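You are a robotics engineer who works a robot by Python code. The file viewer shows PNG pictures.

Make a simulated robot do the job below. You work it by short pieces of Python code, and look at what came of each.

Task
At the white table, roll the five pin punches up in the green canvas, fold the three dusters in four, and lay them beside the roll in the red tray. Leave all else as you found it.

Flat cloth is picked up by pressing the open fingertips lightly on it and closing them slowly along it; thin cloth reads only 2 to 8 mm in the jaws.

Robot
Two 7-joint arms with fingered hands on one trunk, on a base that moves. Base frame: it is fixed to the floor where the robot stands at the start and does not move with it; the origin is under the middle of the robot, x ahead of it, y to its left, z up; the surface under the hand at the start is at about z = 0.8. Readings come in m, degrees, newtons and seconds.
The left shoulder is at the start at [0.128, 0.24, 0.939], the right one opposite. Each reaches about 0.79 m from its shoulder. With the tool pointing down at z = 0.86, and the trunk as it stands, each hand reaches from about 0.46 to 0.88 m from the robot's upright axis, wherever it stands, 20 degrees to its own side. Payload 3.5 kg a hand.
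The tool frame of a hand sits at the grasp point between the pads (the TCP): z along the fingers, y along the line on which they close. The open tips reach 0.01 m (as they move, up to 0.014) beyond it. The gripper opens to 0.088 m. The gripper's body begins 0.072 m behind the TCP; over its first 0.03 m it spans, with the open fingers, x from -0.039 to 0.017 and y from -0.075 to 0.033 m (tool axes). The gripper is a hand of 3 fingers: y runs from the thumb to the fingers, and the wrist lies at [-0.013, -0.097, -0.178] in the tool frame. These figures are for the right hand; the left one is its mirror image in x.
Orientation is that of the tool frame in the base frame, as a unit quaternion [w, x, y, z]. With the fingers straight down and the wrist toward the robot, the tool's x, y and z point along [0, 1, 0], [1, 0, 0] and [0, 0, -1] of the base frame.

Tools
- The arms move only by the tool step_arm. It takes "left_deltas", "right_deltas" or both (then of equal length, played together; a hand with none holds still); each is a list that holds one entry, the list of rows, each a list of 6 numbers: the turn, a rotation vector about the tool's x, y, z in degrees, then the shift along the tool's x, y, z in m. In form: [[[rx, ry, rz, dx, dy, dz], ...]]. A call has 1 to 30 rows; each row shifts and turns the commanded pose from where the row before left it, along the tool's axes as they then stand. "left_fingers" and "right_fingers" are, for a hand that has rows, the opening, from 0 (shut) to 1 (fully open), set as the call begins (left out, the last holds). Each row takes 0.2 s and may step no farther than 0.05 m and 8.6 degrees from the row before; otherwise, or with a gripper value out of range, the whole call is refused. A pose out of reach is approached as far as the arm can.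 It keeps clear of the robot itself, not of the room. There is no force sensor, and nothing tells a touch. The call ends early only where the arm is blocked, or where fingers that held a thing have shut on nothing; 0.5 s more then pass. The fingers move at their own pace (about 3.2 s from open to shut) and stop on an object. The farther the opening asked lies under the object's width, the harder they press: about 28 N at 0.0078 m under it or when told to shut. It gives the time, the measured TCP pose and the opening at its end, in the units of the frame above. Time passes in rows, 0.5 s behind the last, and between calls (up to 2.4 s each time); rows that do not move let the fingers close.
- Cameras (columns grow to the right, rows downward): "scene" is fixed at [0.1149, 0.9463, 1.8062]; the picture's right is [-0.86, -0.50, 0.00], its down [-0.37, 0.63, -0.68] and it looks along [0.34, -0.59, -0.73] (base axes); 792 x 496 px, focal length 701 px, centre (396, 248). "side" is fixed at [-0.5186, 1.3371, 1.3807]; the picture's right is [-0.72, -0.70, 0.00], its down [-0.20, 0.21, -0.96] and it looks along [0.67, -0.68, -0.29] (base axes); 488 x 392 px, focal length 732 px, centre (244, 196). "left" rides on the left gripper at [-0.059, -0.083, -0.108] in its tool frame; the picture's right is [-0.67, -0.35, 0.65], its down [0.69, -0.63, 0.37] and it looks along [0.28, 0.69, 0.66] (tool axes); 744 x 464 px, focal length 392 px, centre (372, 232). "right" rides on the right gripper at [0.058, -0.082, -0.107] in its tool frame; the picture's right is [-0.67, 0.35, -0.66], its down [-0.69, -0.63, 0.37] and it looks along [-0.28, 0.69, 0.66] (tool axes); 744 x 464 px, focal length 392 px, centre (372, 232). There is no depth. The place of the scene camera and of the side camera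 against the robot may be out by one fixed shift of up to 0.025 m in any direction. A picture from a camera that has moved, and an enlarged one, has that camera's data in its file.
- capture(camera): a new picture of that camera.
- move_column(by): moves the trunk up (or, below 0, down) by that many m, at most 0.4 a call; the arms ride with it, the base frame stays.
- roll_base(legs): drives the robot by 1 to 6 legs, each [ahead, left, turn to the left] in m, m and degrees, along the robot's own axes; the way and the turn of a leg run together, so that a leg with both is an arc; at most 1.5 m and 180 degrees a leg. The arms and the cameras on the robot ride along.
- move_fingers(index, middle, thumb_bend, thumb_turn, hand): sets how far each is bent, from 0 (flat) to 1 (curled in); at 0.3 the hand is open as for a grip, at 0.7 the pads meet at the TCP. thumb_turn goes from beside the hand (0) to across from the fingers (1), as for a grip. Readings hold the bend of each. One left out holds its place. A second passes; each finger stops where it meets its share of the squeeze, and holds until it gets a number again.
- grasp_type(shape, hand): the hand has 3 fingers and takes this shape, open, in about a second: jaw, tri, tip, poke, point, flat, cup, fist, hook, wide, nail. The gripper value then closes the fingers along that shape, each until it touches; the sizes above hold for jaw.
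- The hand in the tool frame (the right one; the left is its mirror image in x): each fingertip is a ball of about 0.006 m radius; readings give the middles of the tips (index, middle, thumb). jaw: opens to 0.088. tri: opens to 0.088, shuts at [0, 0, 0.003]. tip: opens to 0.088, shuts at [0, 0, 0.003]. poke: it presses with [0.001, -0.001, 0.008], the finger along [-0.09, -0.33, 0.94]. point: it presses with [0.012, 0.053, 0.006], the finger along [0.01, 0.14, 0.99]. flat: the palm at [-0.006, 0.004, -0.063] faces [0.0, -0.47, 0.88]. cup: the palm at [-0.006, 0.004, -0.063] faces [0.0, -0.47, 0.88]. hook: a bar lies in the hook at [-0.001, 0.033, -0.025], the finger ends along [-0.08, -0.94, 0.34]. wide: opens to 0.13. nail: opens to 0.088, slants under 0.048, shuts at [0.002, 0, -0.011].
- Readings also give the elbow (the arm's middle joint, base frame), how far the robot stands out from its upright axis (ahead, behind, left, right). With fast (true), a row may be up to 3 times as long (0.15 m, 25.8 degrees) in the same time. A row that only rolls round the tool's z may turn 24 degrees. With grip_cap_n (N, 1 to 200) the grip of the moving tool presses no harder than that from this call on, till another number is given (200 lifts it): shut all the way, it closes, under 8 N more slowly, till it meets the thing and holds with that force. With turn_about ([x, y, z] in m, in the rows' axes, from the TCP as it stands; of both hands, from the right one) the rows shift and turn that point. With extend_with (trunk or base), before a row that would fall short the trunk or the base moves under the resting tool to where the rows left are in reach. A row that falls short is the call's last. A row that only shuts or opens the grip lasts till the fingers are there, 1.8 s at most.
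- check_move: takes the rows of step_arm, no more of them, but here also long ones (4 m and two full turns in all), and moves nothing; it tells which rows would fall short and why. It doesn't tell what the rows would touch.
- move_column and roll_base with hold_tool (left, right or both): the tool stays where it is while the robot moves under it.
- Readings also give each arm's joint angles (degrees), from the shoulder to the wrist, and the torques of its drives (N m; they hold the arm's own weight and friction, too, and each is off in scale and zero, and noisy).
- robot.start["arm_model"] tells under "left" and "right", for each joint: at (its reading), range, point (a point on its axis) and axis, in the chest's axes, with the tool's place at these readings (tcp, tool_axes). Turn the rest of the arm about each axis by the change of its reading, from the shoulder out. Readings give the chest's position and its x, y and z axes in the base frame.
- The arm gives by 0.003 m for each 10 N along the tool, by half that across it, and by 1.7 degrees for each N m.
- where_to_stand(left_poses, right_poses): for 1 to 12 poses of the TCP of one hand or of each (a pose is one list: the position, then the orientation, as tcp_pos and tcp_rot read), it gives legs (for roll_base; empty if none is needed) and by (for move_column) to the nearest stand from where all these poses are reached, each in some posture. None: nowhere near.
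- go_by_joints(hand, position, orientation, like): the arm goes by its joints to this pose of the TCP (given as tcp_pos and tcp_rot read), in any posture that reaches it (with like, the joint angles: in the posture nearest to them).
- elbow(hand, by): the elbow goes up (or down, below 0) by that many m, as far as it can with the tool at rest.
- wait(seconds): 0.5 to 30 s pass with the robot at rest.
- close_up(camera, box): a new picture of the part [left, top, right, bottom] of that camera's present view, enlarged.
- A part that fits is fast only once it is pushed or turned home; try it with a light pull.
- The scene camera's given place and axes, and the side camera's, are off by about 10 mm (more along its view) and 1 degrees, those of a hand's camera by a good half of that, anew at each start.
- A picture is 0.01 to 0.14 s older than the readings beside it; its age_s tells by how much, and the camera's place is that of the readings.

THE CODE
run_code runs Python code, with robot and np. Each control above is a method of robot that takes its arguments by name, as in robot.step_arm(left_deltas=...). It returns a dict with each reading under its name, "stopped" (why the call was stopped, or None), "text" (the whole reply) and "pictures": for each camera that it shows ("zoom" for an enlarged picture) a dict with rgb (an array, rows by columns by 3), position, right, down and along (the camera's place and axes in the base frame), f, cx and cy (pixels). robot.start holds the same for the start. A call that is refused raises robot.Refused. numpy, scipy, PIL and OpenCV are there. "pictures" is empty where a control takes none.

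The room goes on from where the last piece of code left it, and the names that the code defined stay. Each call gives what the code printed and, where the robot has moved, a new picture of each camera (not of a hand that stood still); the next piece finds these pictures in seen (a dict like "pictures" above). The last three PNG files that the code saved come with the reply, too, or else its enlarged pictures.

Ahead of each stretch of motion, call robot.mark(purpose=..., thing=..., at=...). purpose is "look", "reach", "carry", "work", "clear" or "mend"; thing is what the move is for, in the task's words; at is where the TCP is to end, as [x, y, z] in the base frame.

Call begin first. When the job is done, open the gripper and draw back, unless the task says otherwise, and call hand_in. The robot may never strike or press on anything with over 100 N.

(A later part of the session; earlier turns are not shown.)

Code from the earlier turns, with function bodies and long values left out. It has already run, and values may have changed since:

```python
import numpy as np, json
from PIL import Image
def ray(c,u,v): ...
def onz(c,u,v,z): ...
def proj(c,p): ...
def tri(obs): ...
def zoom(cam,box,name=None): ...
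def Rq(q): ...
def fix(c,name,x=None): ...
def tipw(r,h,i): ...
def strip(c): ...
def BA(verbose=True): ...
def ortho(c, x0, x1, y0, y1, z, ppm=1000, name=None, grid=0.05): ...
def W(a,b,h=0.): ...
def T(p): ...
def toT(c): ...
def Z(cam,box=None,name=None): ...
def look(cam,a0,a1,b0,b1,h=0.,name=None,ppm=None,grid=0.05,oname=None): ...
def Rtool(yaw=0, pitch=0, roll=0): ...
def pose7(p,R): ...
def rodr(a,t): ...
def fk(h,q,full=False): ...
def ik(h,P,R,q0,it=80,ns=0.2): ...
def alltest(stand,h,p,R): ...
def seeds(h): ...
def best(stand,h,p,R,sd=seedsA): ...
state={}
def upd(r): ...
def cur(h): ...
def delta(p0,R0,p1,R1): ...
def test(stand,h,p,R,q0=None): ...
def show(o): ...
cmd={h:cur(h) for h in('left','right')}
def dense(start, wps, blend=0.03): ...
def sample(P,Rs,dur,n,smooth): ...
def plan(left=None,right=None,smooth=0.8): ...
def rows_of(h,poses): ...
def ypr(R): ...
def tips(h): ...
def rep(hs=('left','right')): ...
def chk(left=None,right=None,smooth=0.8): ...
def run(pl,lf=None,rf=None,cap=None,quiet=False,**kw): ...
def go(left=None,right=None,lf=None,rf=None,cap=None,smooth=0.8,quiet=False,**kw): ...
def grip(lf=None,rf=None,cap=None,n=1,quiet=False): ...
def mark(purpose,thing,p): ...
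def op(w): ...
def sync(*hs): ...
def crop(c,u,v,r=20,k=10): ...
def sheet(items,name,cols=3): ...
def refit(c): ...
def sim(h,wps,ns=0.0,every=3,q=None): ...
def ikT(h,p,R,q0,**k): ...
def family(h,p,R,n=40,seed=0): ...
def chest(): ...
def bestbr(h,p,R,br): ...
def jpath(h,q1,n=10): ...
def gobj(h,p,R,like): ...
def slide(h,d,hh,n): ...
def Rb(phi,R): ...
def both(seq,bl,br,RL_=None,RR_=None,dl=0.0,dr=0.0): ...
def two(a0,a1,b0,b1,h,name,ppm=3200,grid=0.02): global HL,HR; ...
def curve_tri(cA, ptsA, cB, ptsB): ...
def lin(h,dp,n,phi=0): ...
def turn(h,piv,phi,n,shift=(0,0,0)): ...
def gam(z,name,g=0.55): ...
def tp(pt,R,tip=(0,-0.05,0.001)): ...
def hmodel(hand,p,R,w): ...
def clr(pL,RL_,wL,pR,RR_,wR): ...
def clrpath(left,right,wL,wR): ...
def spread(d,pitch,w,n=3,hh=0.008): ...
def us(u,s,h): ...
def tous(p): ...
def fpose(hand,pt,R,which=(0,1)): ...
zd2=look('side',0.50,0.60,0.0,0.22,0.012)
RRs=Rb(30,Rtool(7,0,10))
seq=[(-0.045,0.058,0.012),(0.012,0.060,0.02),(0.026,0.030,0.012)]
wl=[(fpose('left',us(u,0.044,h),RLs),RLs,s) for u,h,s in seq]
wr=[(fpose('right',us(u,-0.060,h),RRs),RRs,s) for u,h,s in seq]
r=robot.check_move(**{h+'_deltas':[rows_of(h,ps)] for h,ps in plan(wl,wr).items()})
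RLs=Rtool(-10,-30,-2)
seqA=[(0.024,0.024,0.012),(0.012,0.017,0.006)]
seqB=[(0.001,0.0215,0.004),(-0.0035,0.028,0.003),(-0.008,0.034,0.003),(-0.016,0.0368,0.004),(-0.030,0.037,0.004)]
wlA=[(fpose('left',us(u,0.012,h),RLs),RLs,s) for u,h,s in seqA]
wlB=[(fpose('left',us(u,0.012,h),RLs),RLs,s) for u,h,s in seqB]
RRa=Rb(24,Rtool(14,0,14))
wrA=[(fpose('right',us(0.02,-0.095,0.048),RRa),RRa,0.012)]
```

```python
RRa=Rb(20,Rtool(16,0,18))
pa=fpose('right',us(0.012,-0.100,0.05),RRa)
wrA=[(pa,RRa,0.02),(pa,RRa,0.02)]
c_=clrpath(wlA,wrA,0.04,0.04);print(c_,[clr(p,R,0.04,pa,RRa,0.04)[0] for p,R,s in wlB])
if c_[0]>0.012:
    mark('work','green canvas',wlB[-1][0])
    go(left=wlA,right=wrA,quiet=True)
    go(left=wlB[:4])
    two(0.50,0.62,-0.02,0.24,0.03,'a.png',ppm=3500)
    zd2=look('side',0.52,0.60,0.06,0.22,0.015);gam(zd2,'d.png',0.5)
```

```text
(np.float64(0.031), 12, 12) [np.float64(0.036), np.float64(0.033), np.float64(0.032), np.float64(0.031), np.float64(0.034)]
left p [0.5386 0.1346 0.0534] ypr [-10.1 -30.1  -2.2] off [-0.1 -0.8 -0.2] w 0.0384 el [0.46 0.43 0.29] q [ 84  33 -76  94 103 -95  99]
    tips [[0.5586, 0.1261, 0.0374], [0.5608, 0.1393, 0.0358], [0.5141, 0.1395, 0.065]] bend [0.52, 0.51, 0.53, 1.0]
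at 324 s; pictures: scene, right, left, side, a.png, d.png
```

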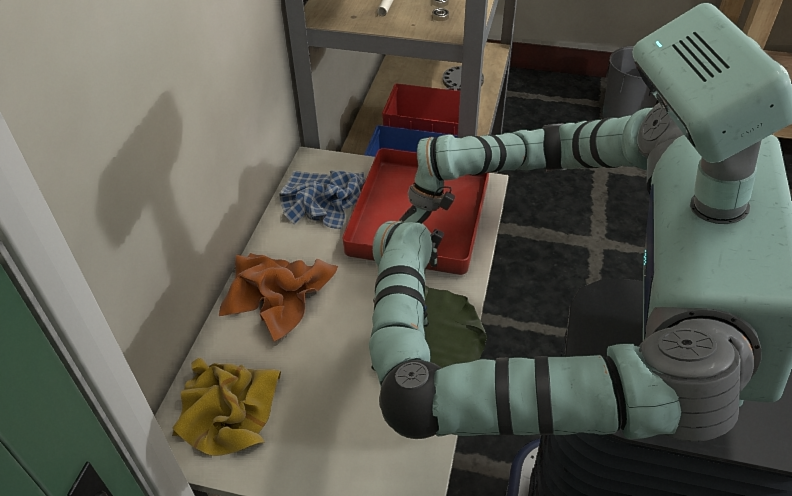

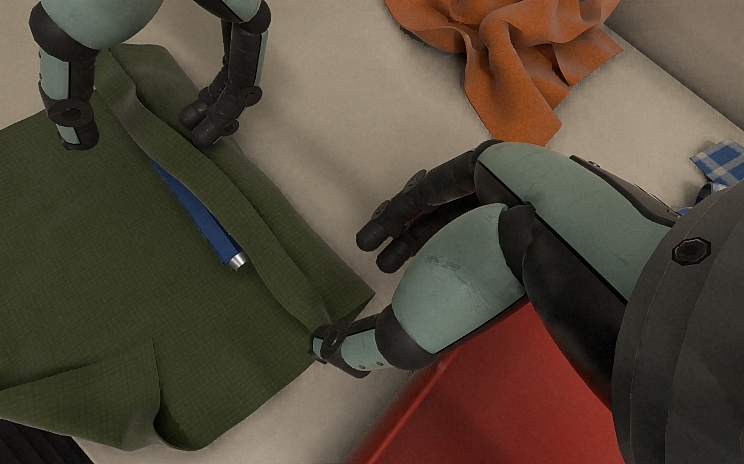

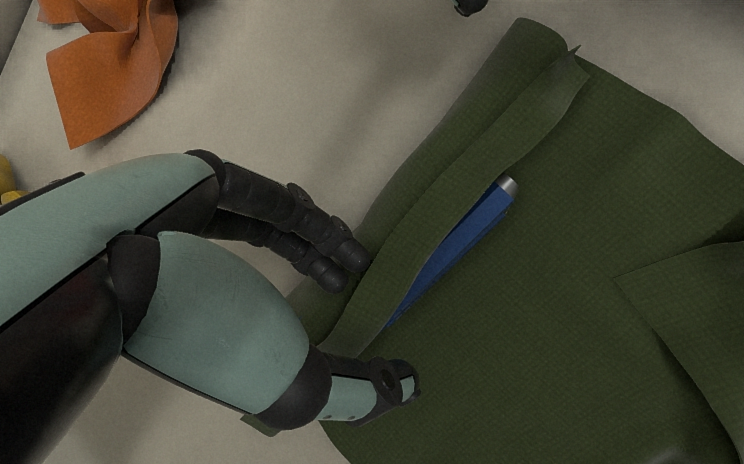

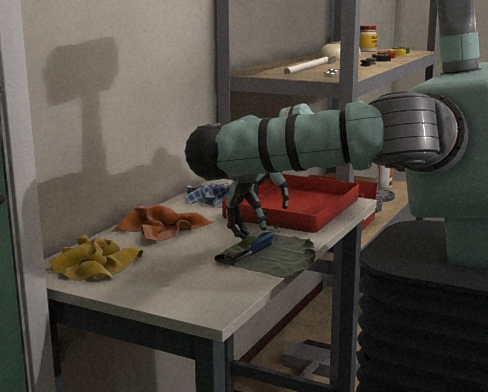

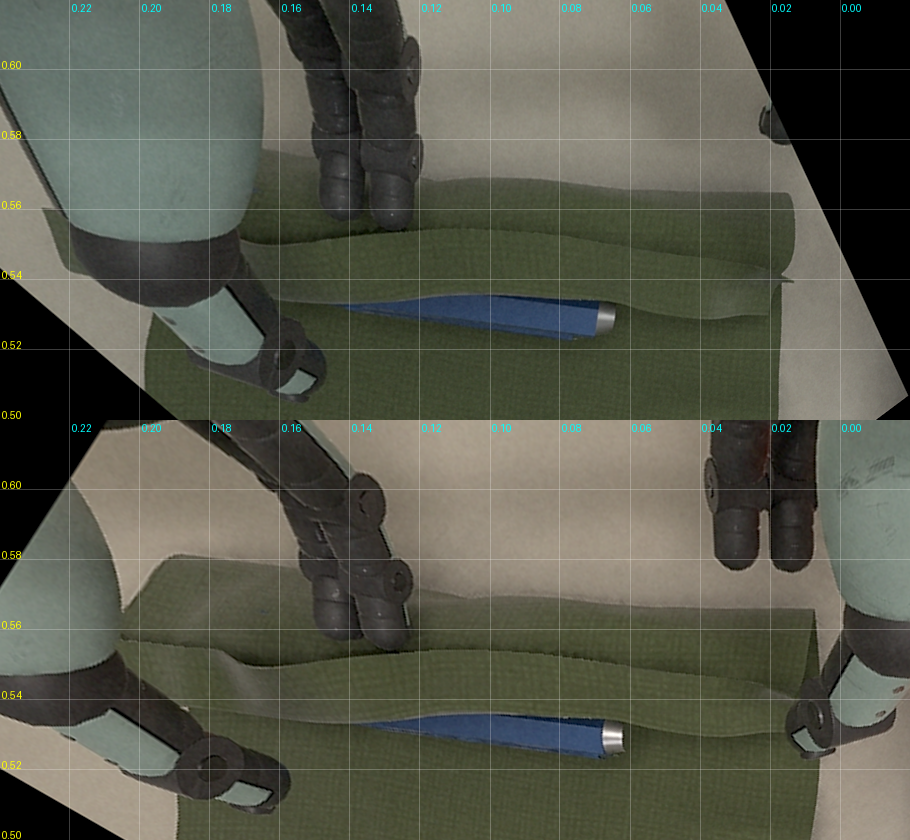

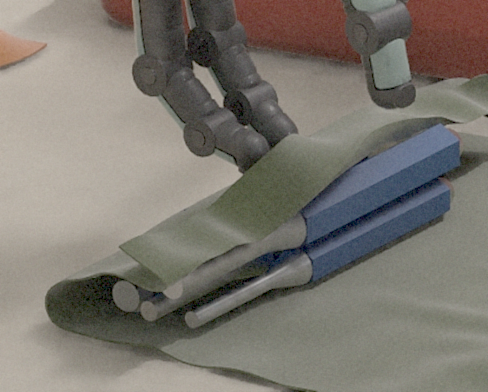

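```python
seqB=[(-0.026,0.0355,0.003),(-0.040,0.0365,0.003)]
wlB=[(fpose('left',us(u,0.012,h),RLs),RLs,s) for u,h,s in seqB]
go(left=wlB)
two(0.48,0.60,-0.02,0.24,0.03,'a.png',ppm=3500)
zd2=look('side',0.50,0.60,0.04,0.22,0.015);gam(zd2,'d.png',0.5)
```

```text
left p [0.5144 0.1379 0.0546] ypr [-10.3 -30.1  -2.2] off [-0.1 -0.3  0.5] w 0.0384 el [0.46 0.43 0.3 ] q [ 84  35 -78 101 102 -95 104]
    tips [[0.5343, 0.1293, 0.0386], [0.5366, 0.1425, 0.037], [0.4899, 0.1428, 0.0662]] bend [0.52, 0.51, 0.53, 1.0]
at 326 s; pictures: scene, left, side, a.png, d.png
```

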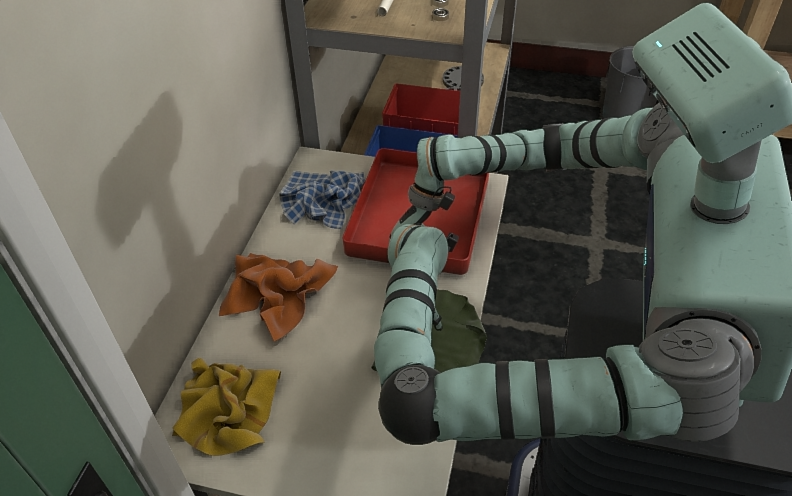

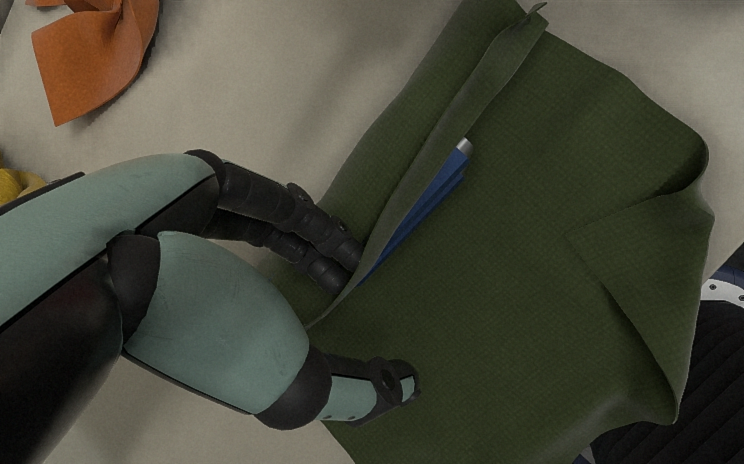

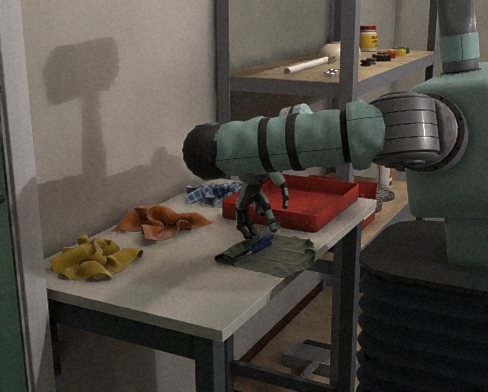

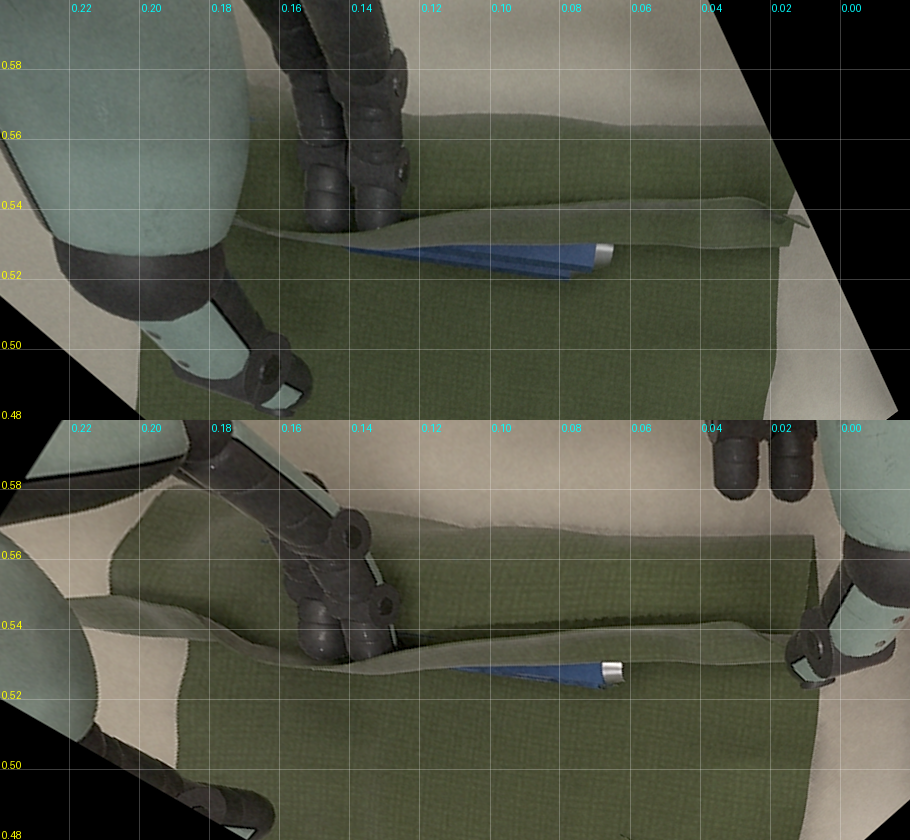

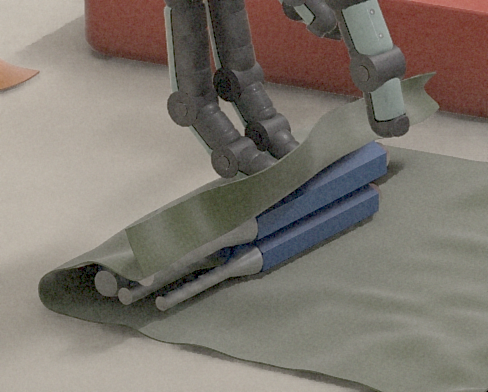

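```python
seqB=[(-0.054,0.0365,0.003),(-0.062,0.029,0.003)]
wlB=[(fpose('left',us(u,0.012,h),RLs),RLs,s) for u,h,s in seqB]
go(left=wlB)
two(0.48,0.60,-0.02,0.24,0.025,'a.png',ppm=3500)
zd2=look('side',0.50,0.60,0.04,0.22,0.015);gam(zd2,'d.png',0.5)
```

```text
left p [0.4929 0.1408 0.0466] ypr [-10.3 -30.1  -2.2] off [0.4 0.2 0. ] w 0.0384 el [0.46 0.44 0.29] q [ 84  36 -79 105 101 -95 108]
    tips [[0.5129, 0.1322, 0.0306], [0.5151, 0.1454, 0.029], [0.4685, 0.1457, 0.0582]] bend [0.52, 0.51, 0.53, 1.0]
at 328 s; pictures: scene, left, side, a.png, d.png
```

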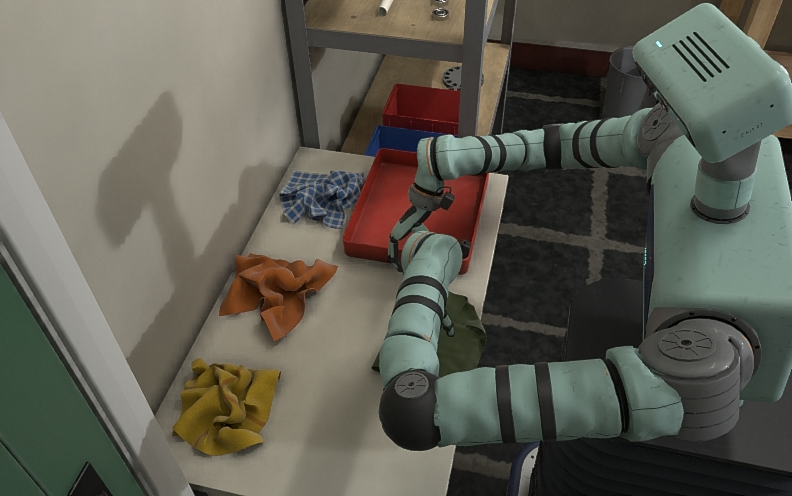

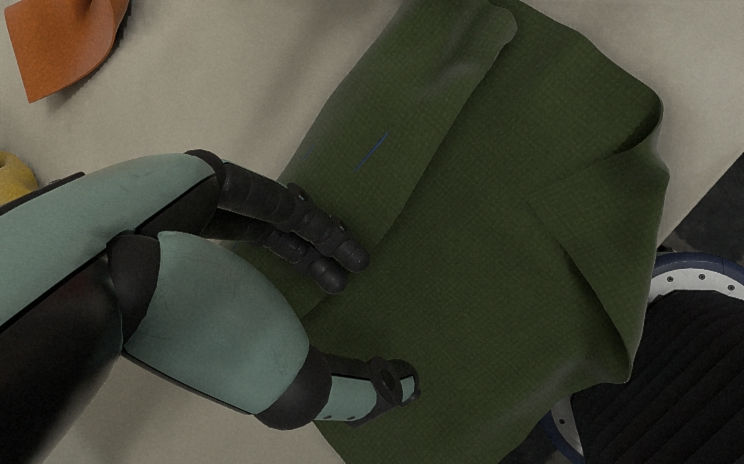

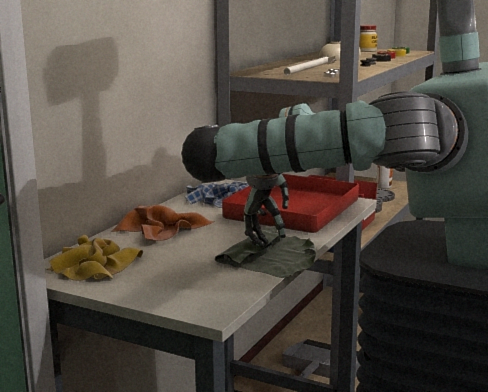

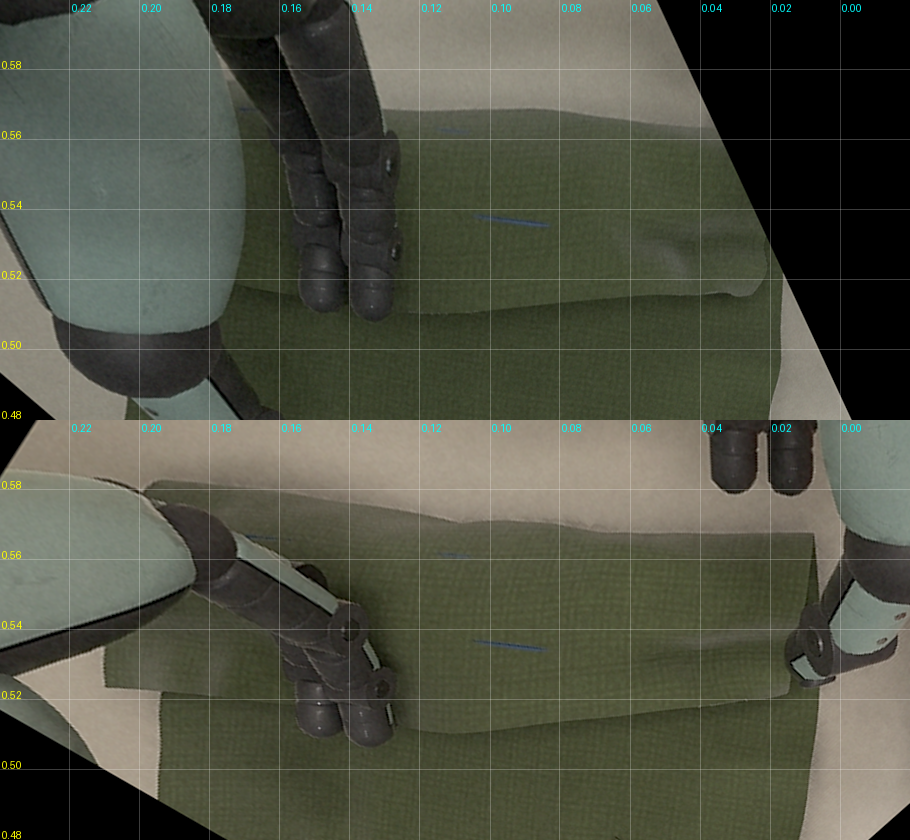

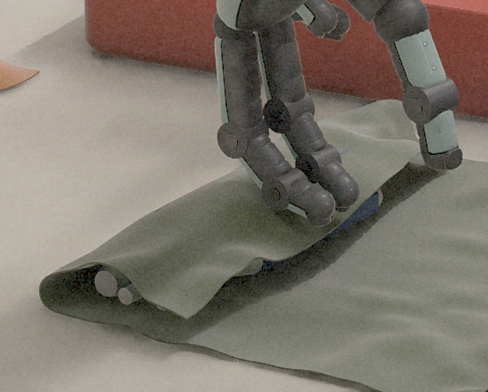

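```python
HL=Z('left');HR=Z('right')
zs=look('scene',0.38,0.52,-0.02,0.24,0.0)
a=ortho(HL,0.38,0.53,-0.03,0.24,0.004,3300,None,0.02);b=ortho(zs,0.38,0.53,-0.03,0.24,0.004,3300,None,0.02)
Image.fromarray(np.vstack([np.array(a),np.array(b)])).save('a.png')
zd=look('side',0.40,0.50,-0.01,0.12,0.003);gam(zd,'d.png',0.5)
```

```text
at 328 s; pictures: a.png, d.png
```

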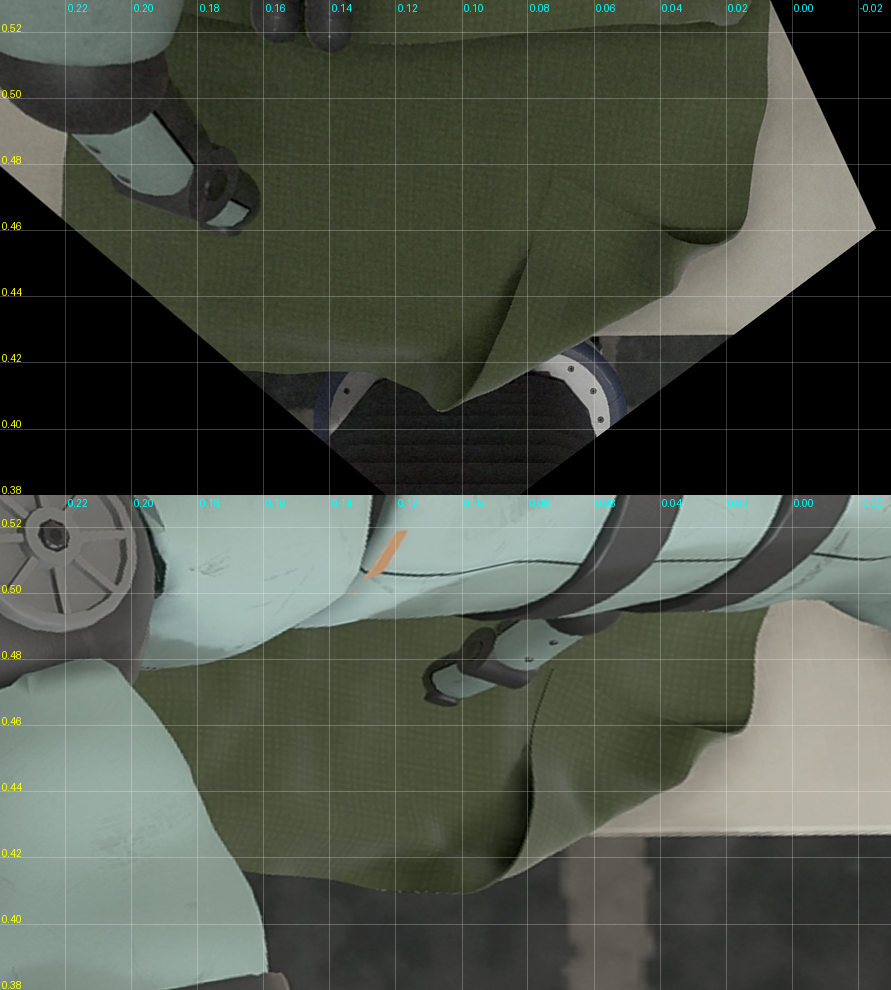

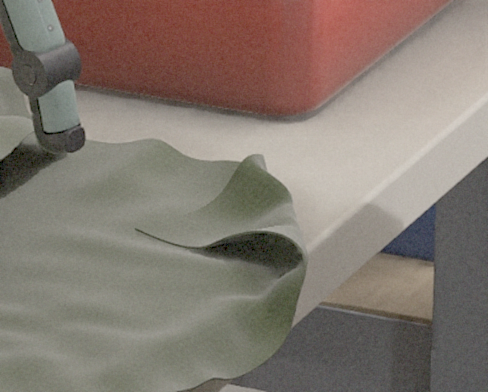

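```python
RLn=Rtool(-24,10,0)
wl=[(tuple(cmd['left'][0]+[-0.002,0,0.025]),cmd['left'][1],0.01),((0.47,0.22,0.07),Rtool(-24,-5,-8),0.025),((0.463,0.235,0.05),Rtool(-24,8,-10),0.025)]
for yw,pt in((45,-20),(55,-20),(35,-20)):
    RE=Rtool(yw,pt,0)
    pts_=[(0.456,0.108,0.030,0.02),(0.447,0.099,0.0088,0.008),(0.438,0.065,0.0088,0.006),(0.422,0.04,0.012,0.008),(0.398,0.016,0.018,0.008)]
    wr=[((0.52,0.03,0.075),Rtool(25,-20,8),0.025)]+[(fpose('right',p[:3],RE),RE,p[3]) for p in pts_]
    r=chk(right=wr);sim('right',wr,every=8)
    print([clr(*wl[-1][:2],0.04,p,R,0.04) for p,R,s in wr[1:3]])
```

```text
27 rows: right hand would fall short: row 8, 9, 10 (row 8: the arm would meet the other arm; short by 0.015 m and 3.0 degrees; another posture of the arm reaches the last pose; with extend_with the robot looks for a place from which the rows are in reach)
right fingertips at the last pose, as now bent (base frame): [[0.372, 0.13, 0.818], [0.384, 0.123, 0.818], [0.352, 0.084, 0.836]]
0 [0.55 0.01 0.07] err 0.000 m 35 [  44   42  -30  109   93 -103   77] el [ 0.35 -0.27  0.16] wr [ 0.54 -0.07  0.25]
8 [0.44 0.09 0.04] err 0.000 m 21 [  53   33  -53  123   89 -120   79] el [ 0.38 -0.21  0.16] wr [0.43 0.06 0.24]
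16 [0.42 0.06 0.02] err 0.000 m 15 [  46   38  -52  129   84 -117   75] el [ 0.35 -0.25  0.14] wr [0.41 0.03 0.22]
24 [0.39 0.01 0.03] err 0.000 m 4 [  39   48  -49  140   85 -116   74] el [ 0.32 -0.3   0.16] wr [ 0.37 -0.02  0.23]
26 [0.38 0.   0.03] err 0.000 m 2 [  38   49  -49  142   85 -115   75] el [ 0.31 -0.3   0.16] wr [ 0.37 -0.03  0.23]
[(np.float64(0.07), 5, 6), (np.float64(0.08), 4, 6)]
27 rows: right hand would fall short: row 8, 9, 10 (row 8: the arm would meet the other arm; short by 0.014 m and 4.0 degrees; another posture of the arm reaches the last pose; with extend_with the robot looks for a place from which the rows are in reach)
right fingertips at the last pose, as now bent (base frame): [[0.371, 0.129, 0.819], [0.385, 0.124, 0.819], [0.36, 0.08, 0.837]]
0 [0.55 0.01 0.07] err 0.000 m 35 [  44   42  -30  109   93 -103   77] el [ 0.35 -0.27  0.16] wr [ 0.54 -0.07  0.25]
8 [0.44 0.09 0.04] err 0.000 m 22 [  52   33  -51  122   90 -118   67] el [ 0.38 -0.21  0.15] wr [0.44 0.05 0.24]
16 [0.42 0.05 0.02] err 0.000 m 16 [  44   38  -50  128   86 -115   62] el [ 0.35 -0.25  0.14] wr [0.42 0.02 0.22]
24 [0.39 0.   0.03] err 0.000 m 5 [  38   47  -47  139   88 -114   61] el [ 0.31 -0.3   0.15] wr [ 0.38 -0.03  0.23]
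26 [ 0.38 -0.    0.03] err 0.000 m 4 [  37   49  -46  140   88 -114   61] el [ 0.31 -0.3   0.16] wr [ 0.38 -0.03  0.23]
[(np.float64(0.068), 5, 6), (np.float64(0.078), 4, 6)]
28 rows: right hand would fall short: row 8, 9, 10 (row 8: the arm would meet the other arm; short by 0.012 m and 2.0 degrees; another posture of the arm reaches the last pose; with extend_with the robot looks for a place from which the rows are in reach)
right fingertips at the last pose, as now bent (base frame): [[0.372, 0.131, 0.819], [0.383, 0.122, 0.819], [0.345, 0.089, 0.837]]
0 [0.55 0.01 0.07] err 0.000 m 35 [  44   42  -30  109   93 -103   77] el [ 0.35 -0.27  0.16] wr [ 0.54 -0.07  0.25]
8 [0.44 0.09 0.05] err 0.000 m 20 [  54   33  -54  124   89 -121   92] el [ 0.39 -0.21  0.16] wr [0.43 0.06 0.25]
16 [0.42 0.06 0.02] err 0.000 m 15 [  48   37  -55  129   83 -119   89] el [ 0.36 -0.24  0.15] wr [0.4  0.04 0.22]
24 [0.39 0.02 0.03] err 0.000 m 4 [  42   47  -53  140   84 -118   88] el [ 0.33 -0.29  0.16] wr [ 0.37 -0.01  0.23]
27 [0.38 0.   0.03] err 0.000 m 1 [  40   49  -52  143   84 -118   88] el [ 0.32 -0.3   0.16] wr [ 0.36 -0.02  0.23]
[(np.float64(0.073), 5, 6), (np.float64(0.083), 4, 6)]
at 328 s; pictures: scene, side
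```

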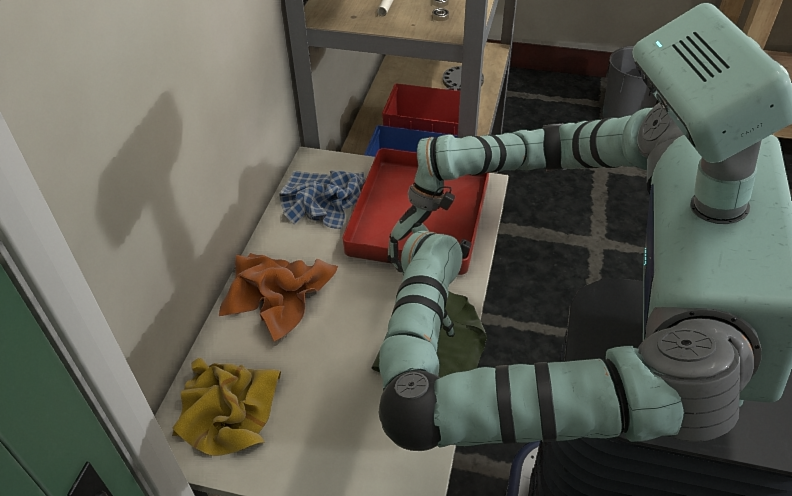

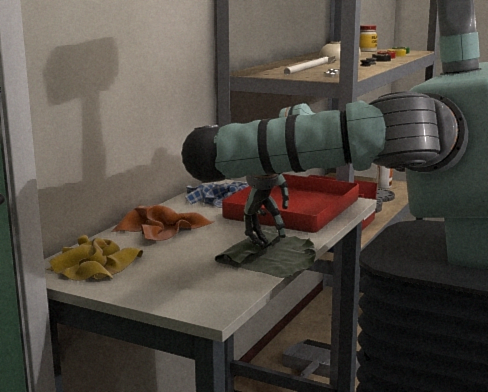

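```python
RE=Rtool(50,-20,0)
wr0=[(tuple(cmd['right'][0]+[0,0,0.003]),cmd['right'][1],0.02),((0.53,0.015,0.075),Rtool(25,-20,10),0.025),((0.48,0.045,0.07),Rtool(40,-20,4),0.025)]
print(clrpath(wl,wr0,0.04,0.04))
mark('reach','green canvas',fpose('right',(0.447,0.099,0.0088),RE))
go(left=wl,right=wr0,lf=op(0.034),quiet=True)
go(right=[(fpose('right',(0.452,0.106,0.030),RE),RE,0.02),(fpose('right',(0.445,0.101,0.009),RE),RE,0.008)])
mark('work','green canvas',fpose('right',(0.404,0.018,0.02),RE))
go(right=[(fpose('right',(0.437,0.065,0.009),RE),RE,0.006)])
zd=look('side',0.39,0.50,-0.01,0.14,0.003);gam(zd,'d.png',0.5)
zs=look('scene',0.38,0.52,-0.02,0.14,0.0);gam(zs,'s.png',0.55)
```

```text
(np.float64(0.049), 12, 12)
right p [0.4292 0.0848 0.021 ] ypr [ 49.9 -20.1  -0.1] off [ 0.6  0.7 -0.6] w 0.0399 el [ 0.36 -0.22  0.14] q [  48   32  -53  125   85 -118   71]
    tips [[0.4407, 0.1063, 0.0083], [0.4507, 0.0971, 0.0096], [0.4118, 0.0646, 0.0273]] bend [0.52, 0.52, 0.52, 1.0]
right p [0.4212 0.0489 0.0212] ypr [ 49.9 -20.   -0.1] off [ 0.6  0.9 -0.4] w 0.0399 el [ 0.34 -0.25  0.15] q [  44   39  -51  130   85 -116   68]
    tips [[0.4326, 0.0704, 0.0086], [0.4426, 0.0612, 0.0098], [0.4038, 0.0287, 0.0274]] bend [0.52, 0.52, 0.52, 1.0]
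at 335 s; pictures: scene, right, left, side, d.png, s.png
```

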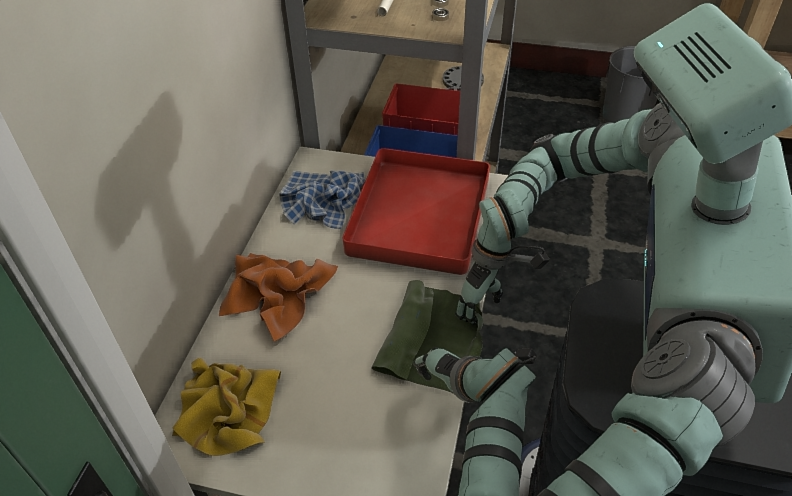

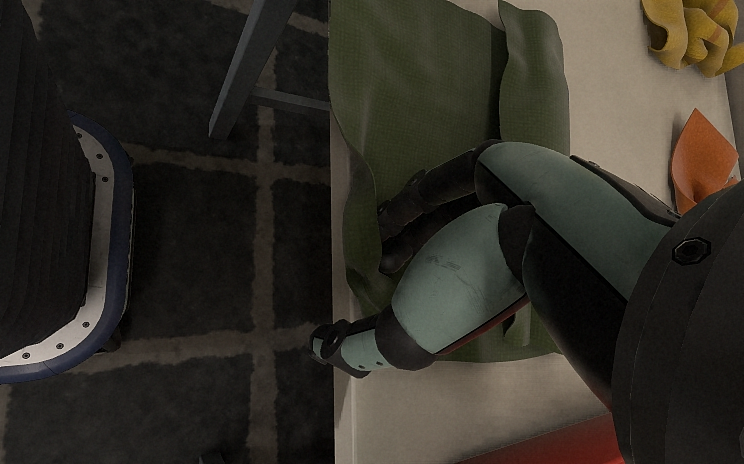

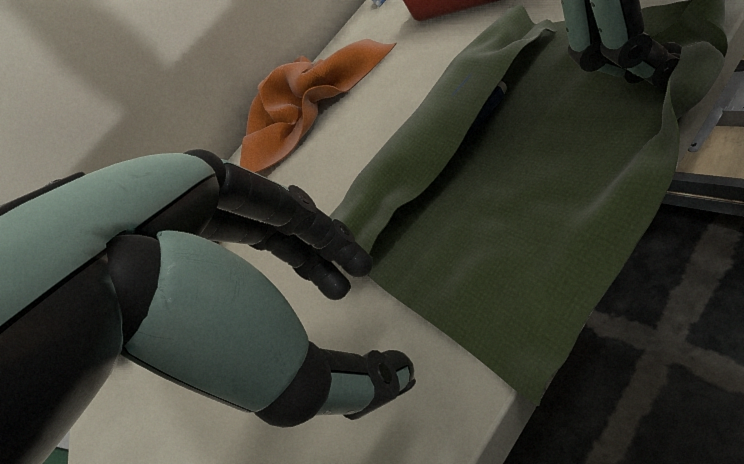

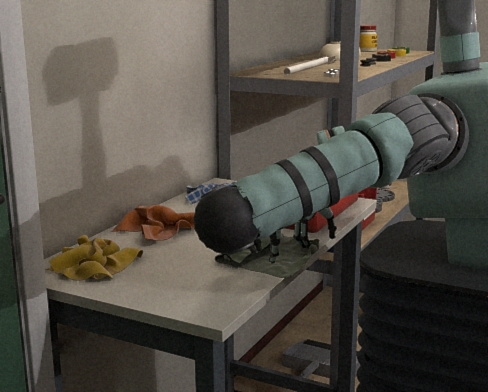

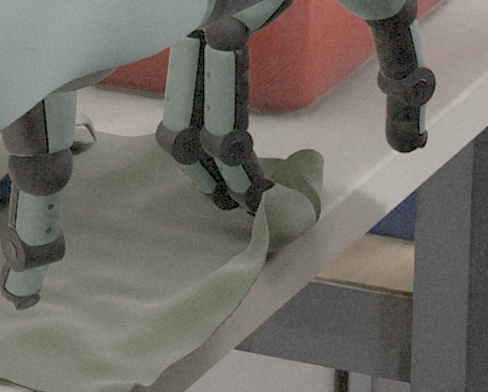

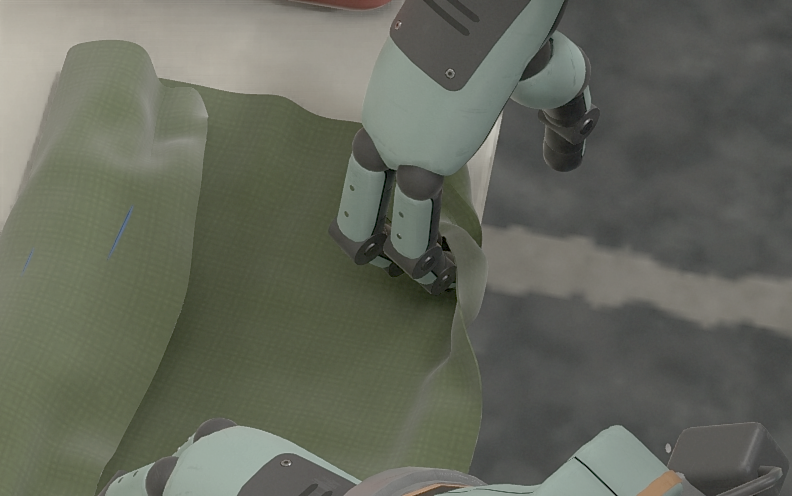

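```python
gam(Z('left',[560,0,744,170]),'l.png',0.45)
gam(Z('right',[290,130,520,380]),'r.png',0.45)
zd=look('side',0.41,0.47,0.0,0.10,0.003);gam(zd,'d.png',0.5)
```

```text
at 335 s; pictures: l.png, r.png, d.png
```

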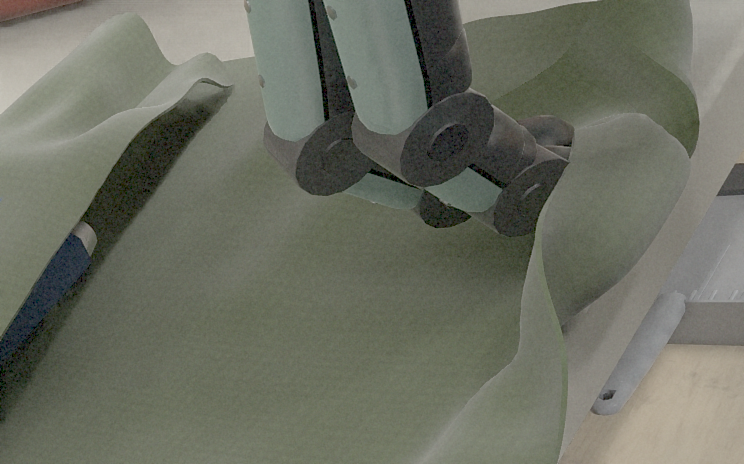

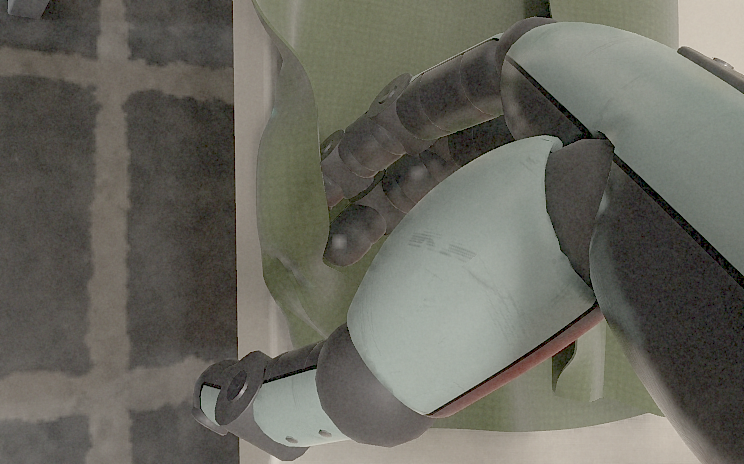

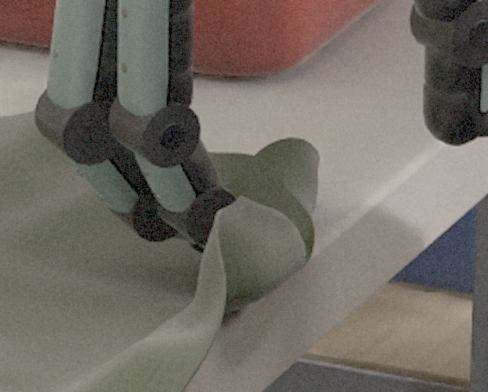

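```python
RE2=Rtool(40,-17,0)
go(right=[(fpose('right',(0.433,0.030,0.009),RE2),RE2,0.006)])
gam(Z('left',[540,0,744,170]),'l.png',0.45)
gam(Z('right',[260,110,520,400]),'r.png',0.45)
zd=look('side',0.40,0.47,-0.02,0.10,0.003);gam(zd,'d.png',0.5)
```

```text
right p [0.4145 0.0161 0.0196] ypr [ 39.9 -17.   -0.3] off [ 1.1  0.3 -0.7] w 0.0399 el [ 0.31 -0.28  0.14] q [  36   45  -47  136   79 -114   73]
    tips [[0.43, 0.0357, 0.0082], [0.4382, 0.0248, 0.0094], [0.3937, -0.001, 0.0244]] bend [0.52, 0.52, 0.52, 1.0]
at 337 s; pictures: scene, right, side, l.png, r.png, d.png
```

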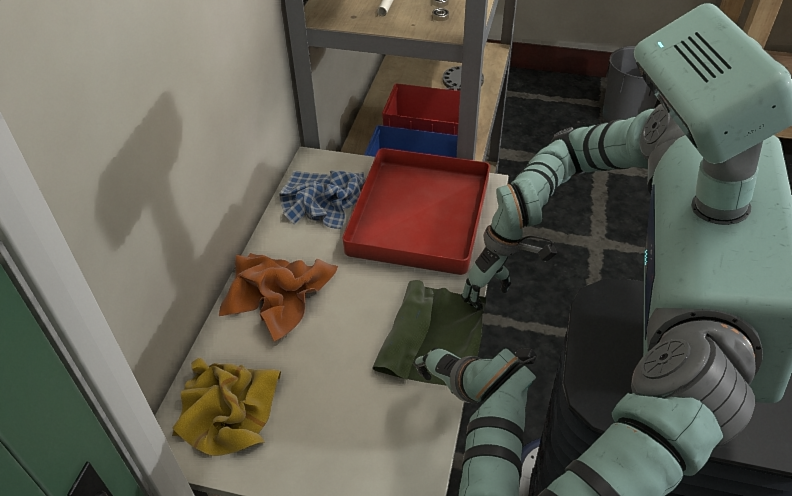

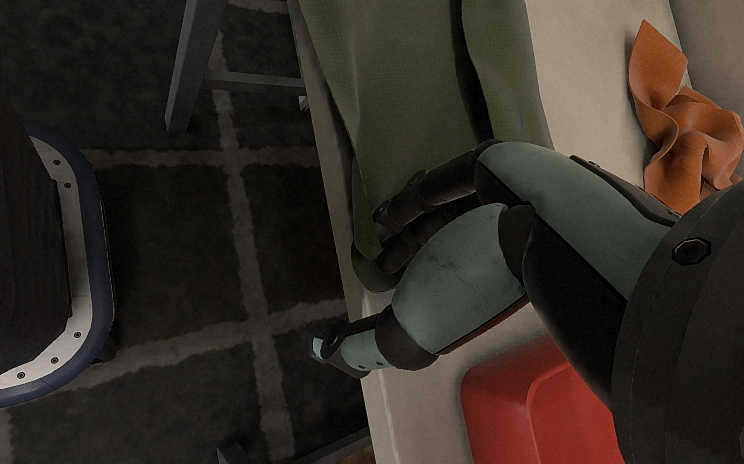

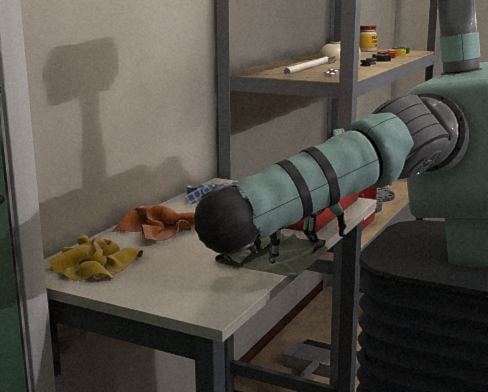

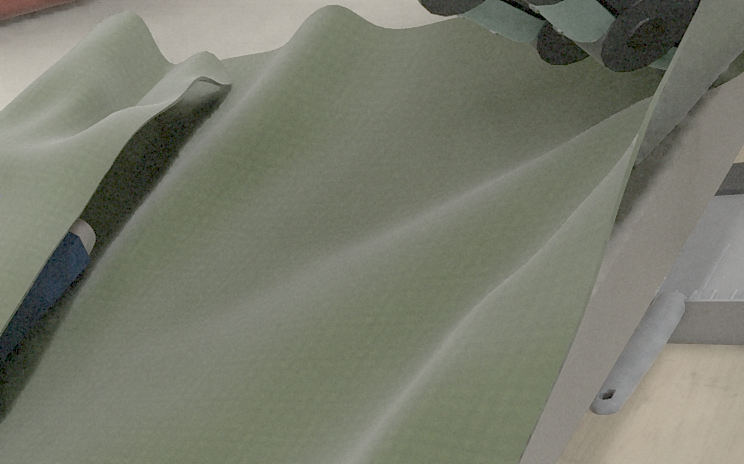

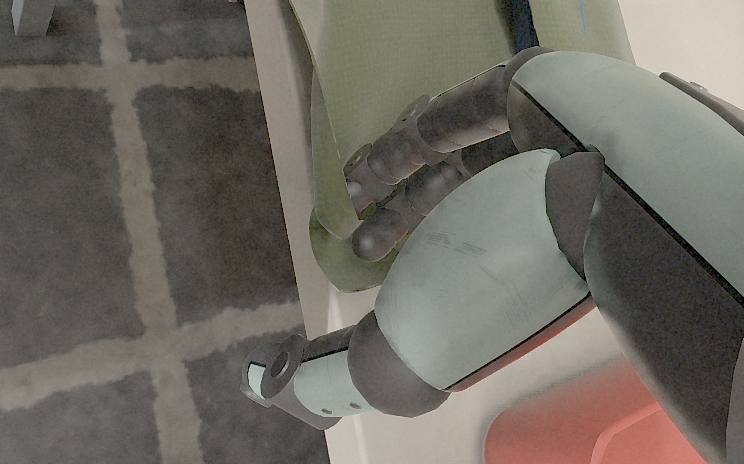

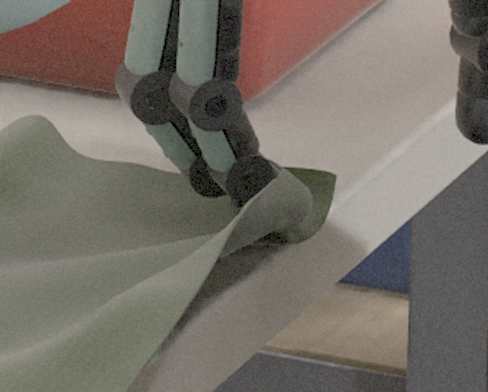

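```python
RE3=Rtool(28,-12,0)
wr=[(fpose('right',(0.410,0.028,0.010),RE3),RE3,0.006),(fpose('right',(0.414,0.034,0.036),RE3),RE3,0.008)]
r=robot.check_move(right_deltas=[rows_of('right',plan(right=wr)['right'])]);print(r['text'][:150])
if 'every row' in r['text']:
    go(right=wr)
    gam(Z('right'),'r.png',0.5)
    zd=look('side',0.38,0.50,-0.02,0.22,0.003);gam(zd,'d.png',0.5)
    zs=look('scene',0.38,0.60,-0.02,0.23,0.0);gam(zs,'s.png',0.55)
```

```text
every row is in reach
right fingertips at the last pose, as now bent (base frame): [[0.384, 0.153, 0.836], [0.394, 0.143, 0.836], [0.35, 0.113, 0.847]
right p [0.3916 0.024  0.0439] ypr [ 27.7 -12.    0. ] off [ 0.5  0.2 -1.3] w 0.0399 el [ 0.18 -0.12  0.03] q [  10    6  -25  144   78 -162   77]
    tips [[0.4117, 0.0403, 0.0347], [0.4173, 0.0279, 0.0358], [0.3673, 0.0116, 0.0463]] bend [0.52, 0.52, 0.52, 1.0]
at 339 s; pictures: scene, right, side, r.png, d.png, s.png
```

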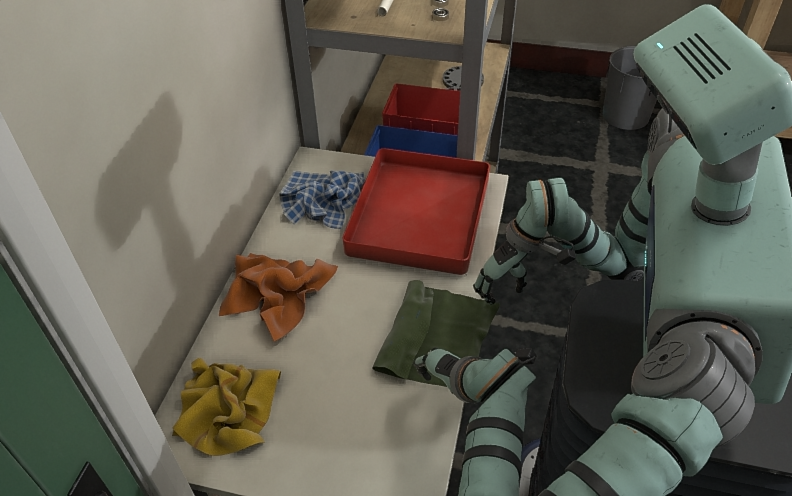

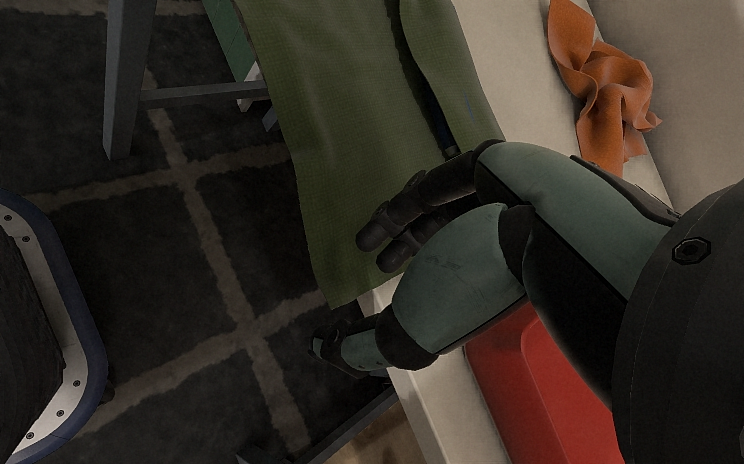

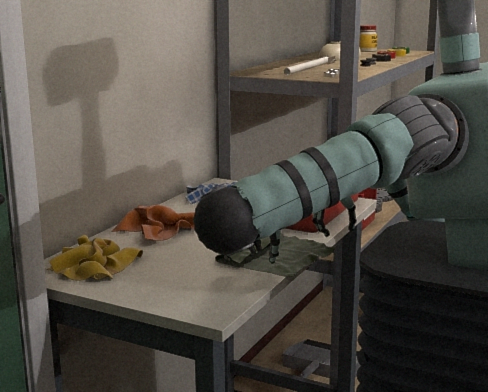

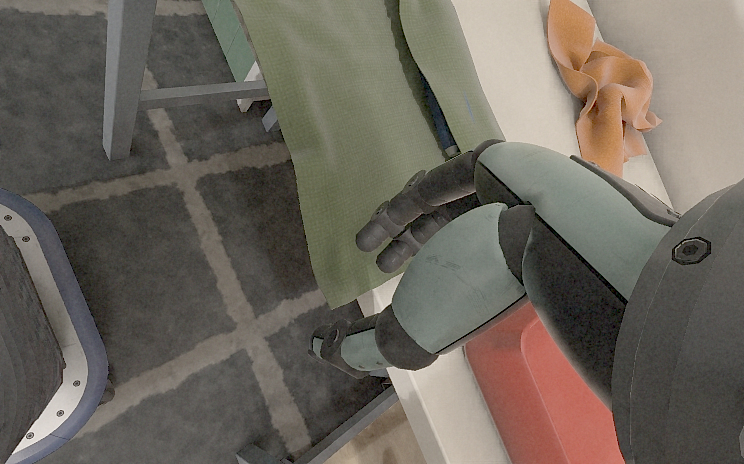

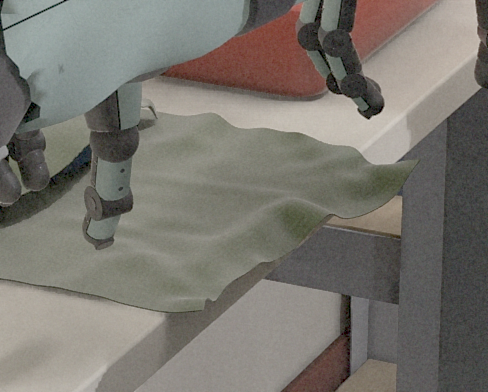

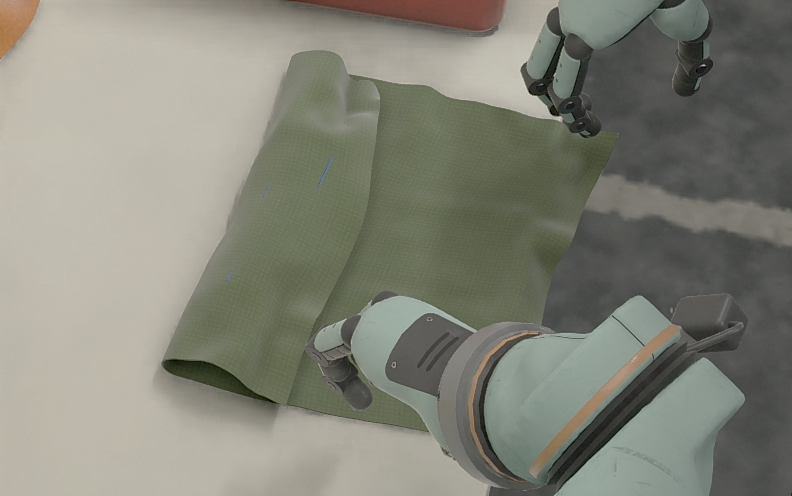

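```python
mark('reach','green canvas',(0.42,0.04,0.0))
r=upd(robot.roll_base(legs=[[-0.09,0,0]],hold_tool='both'));print(r['stopped'])
sync('left','right');rep()
print({k:v for k,v in state.items() if 'base' in k or 'chest' in k})
```

```text
None
left p [0.4624 0.2379 0.0499] ypr [-23.8   8.   -9.7] off [0. 0. 0.] w 0.0342 el [0.27 0.59 0.27] q [ 61  63 -70 125  46 -58  86]
    tips [[0.4817, 0.2237, 0.0519], [0.4871, 0.2363, 0.0486], [0.4414, 0.246, 0.0443]] bend [0.55, 0.55, 0.55, 1.0]
right p [0.392  0.0253 0.0441] ypr [ 27.9 -12.   -0.1] off [0. 0. 0.] w 0.0399 el [ 0.17 -0.13  0.05] q [  24    8  -17  128   74 -148   66]
    tips [[0.4121, 0.0417, 0.0349], [0.4177, 0.0293, 0.036], [0.3678, 0.0128, 0.0465]] bend [0.52, 0.52, 0.52, 1.0]
{'chest position': [-0.0204, 0.1331, 1.1359], 'chest axes': [[0.9481, 0.2765, -0.1568], [-0.2801, 0.96, -0.0006], [0.1504, 0.0445, 0.9876]]}
at 342 s; pictures: scene, side
```

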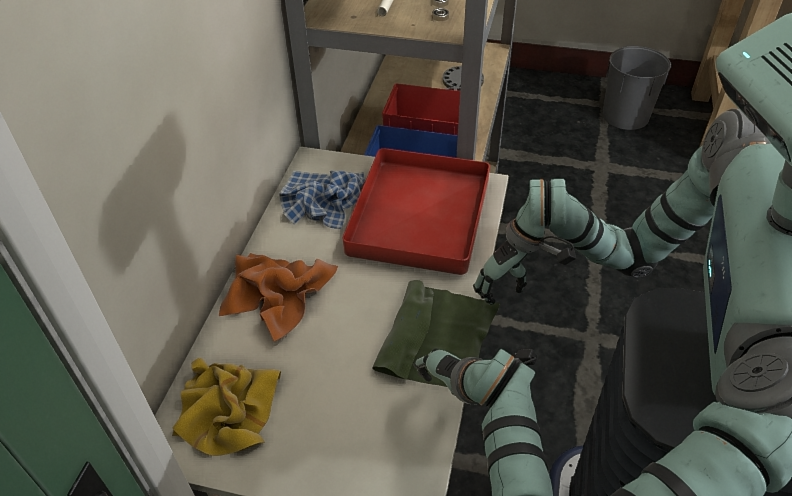

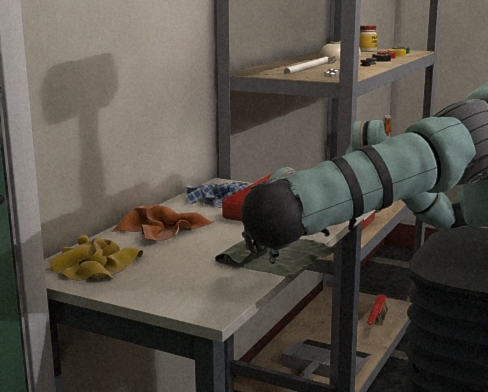

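```python
r=upd(robot.elbow(hand='right',by=0.12));print(r['stopped']);sync('right');rep(['right'])
HL=Z('left');HR=Z('right');zs=look('scene',0.38,0.60,-0.02,0.23,0.0)
a=ortho(HL,0.38,0.56,-0.02,0.24,0.0,3000,None,0.02);b=ortho(HR,0.38,0.56,-0.02,0.24,0.0,3000,None,0.02);c=ortho(zs,0.38,0.60,-0.02,0.24,0.0,3000,'s.png',0.02)
Image.fromarray(np.vstack([np.array(a),np.array(b)])).save('a.png')
```

```text
None
right p [0.3922 0.025  0.0449] ypr [ 27.9 -12.   -0.2] off [0. 0. 0.] w 0.0399 el [ 0.26 -0.28  0.17] q [  45   45  -46  129   78 -110   81]
    tips [[0.4123, 0.0413, 0.0357], [0.4179, 0.0289, 0.0369], [0.368, 0.0125, 0.0473]] bend [0.52, 0.52, 0.52, 1.0]
at 343 s; pictures: scene, side, s.png, a.png
```

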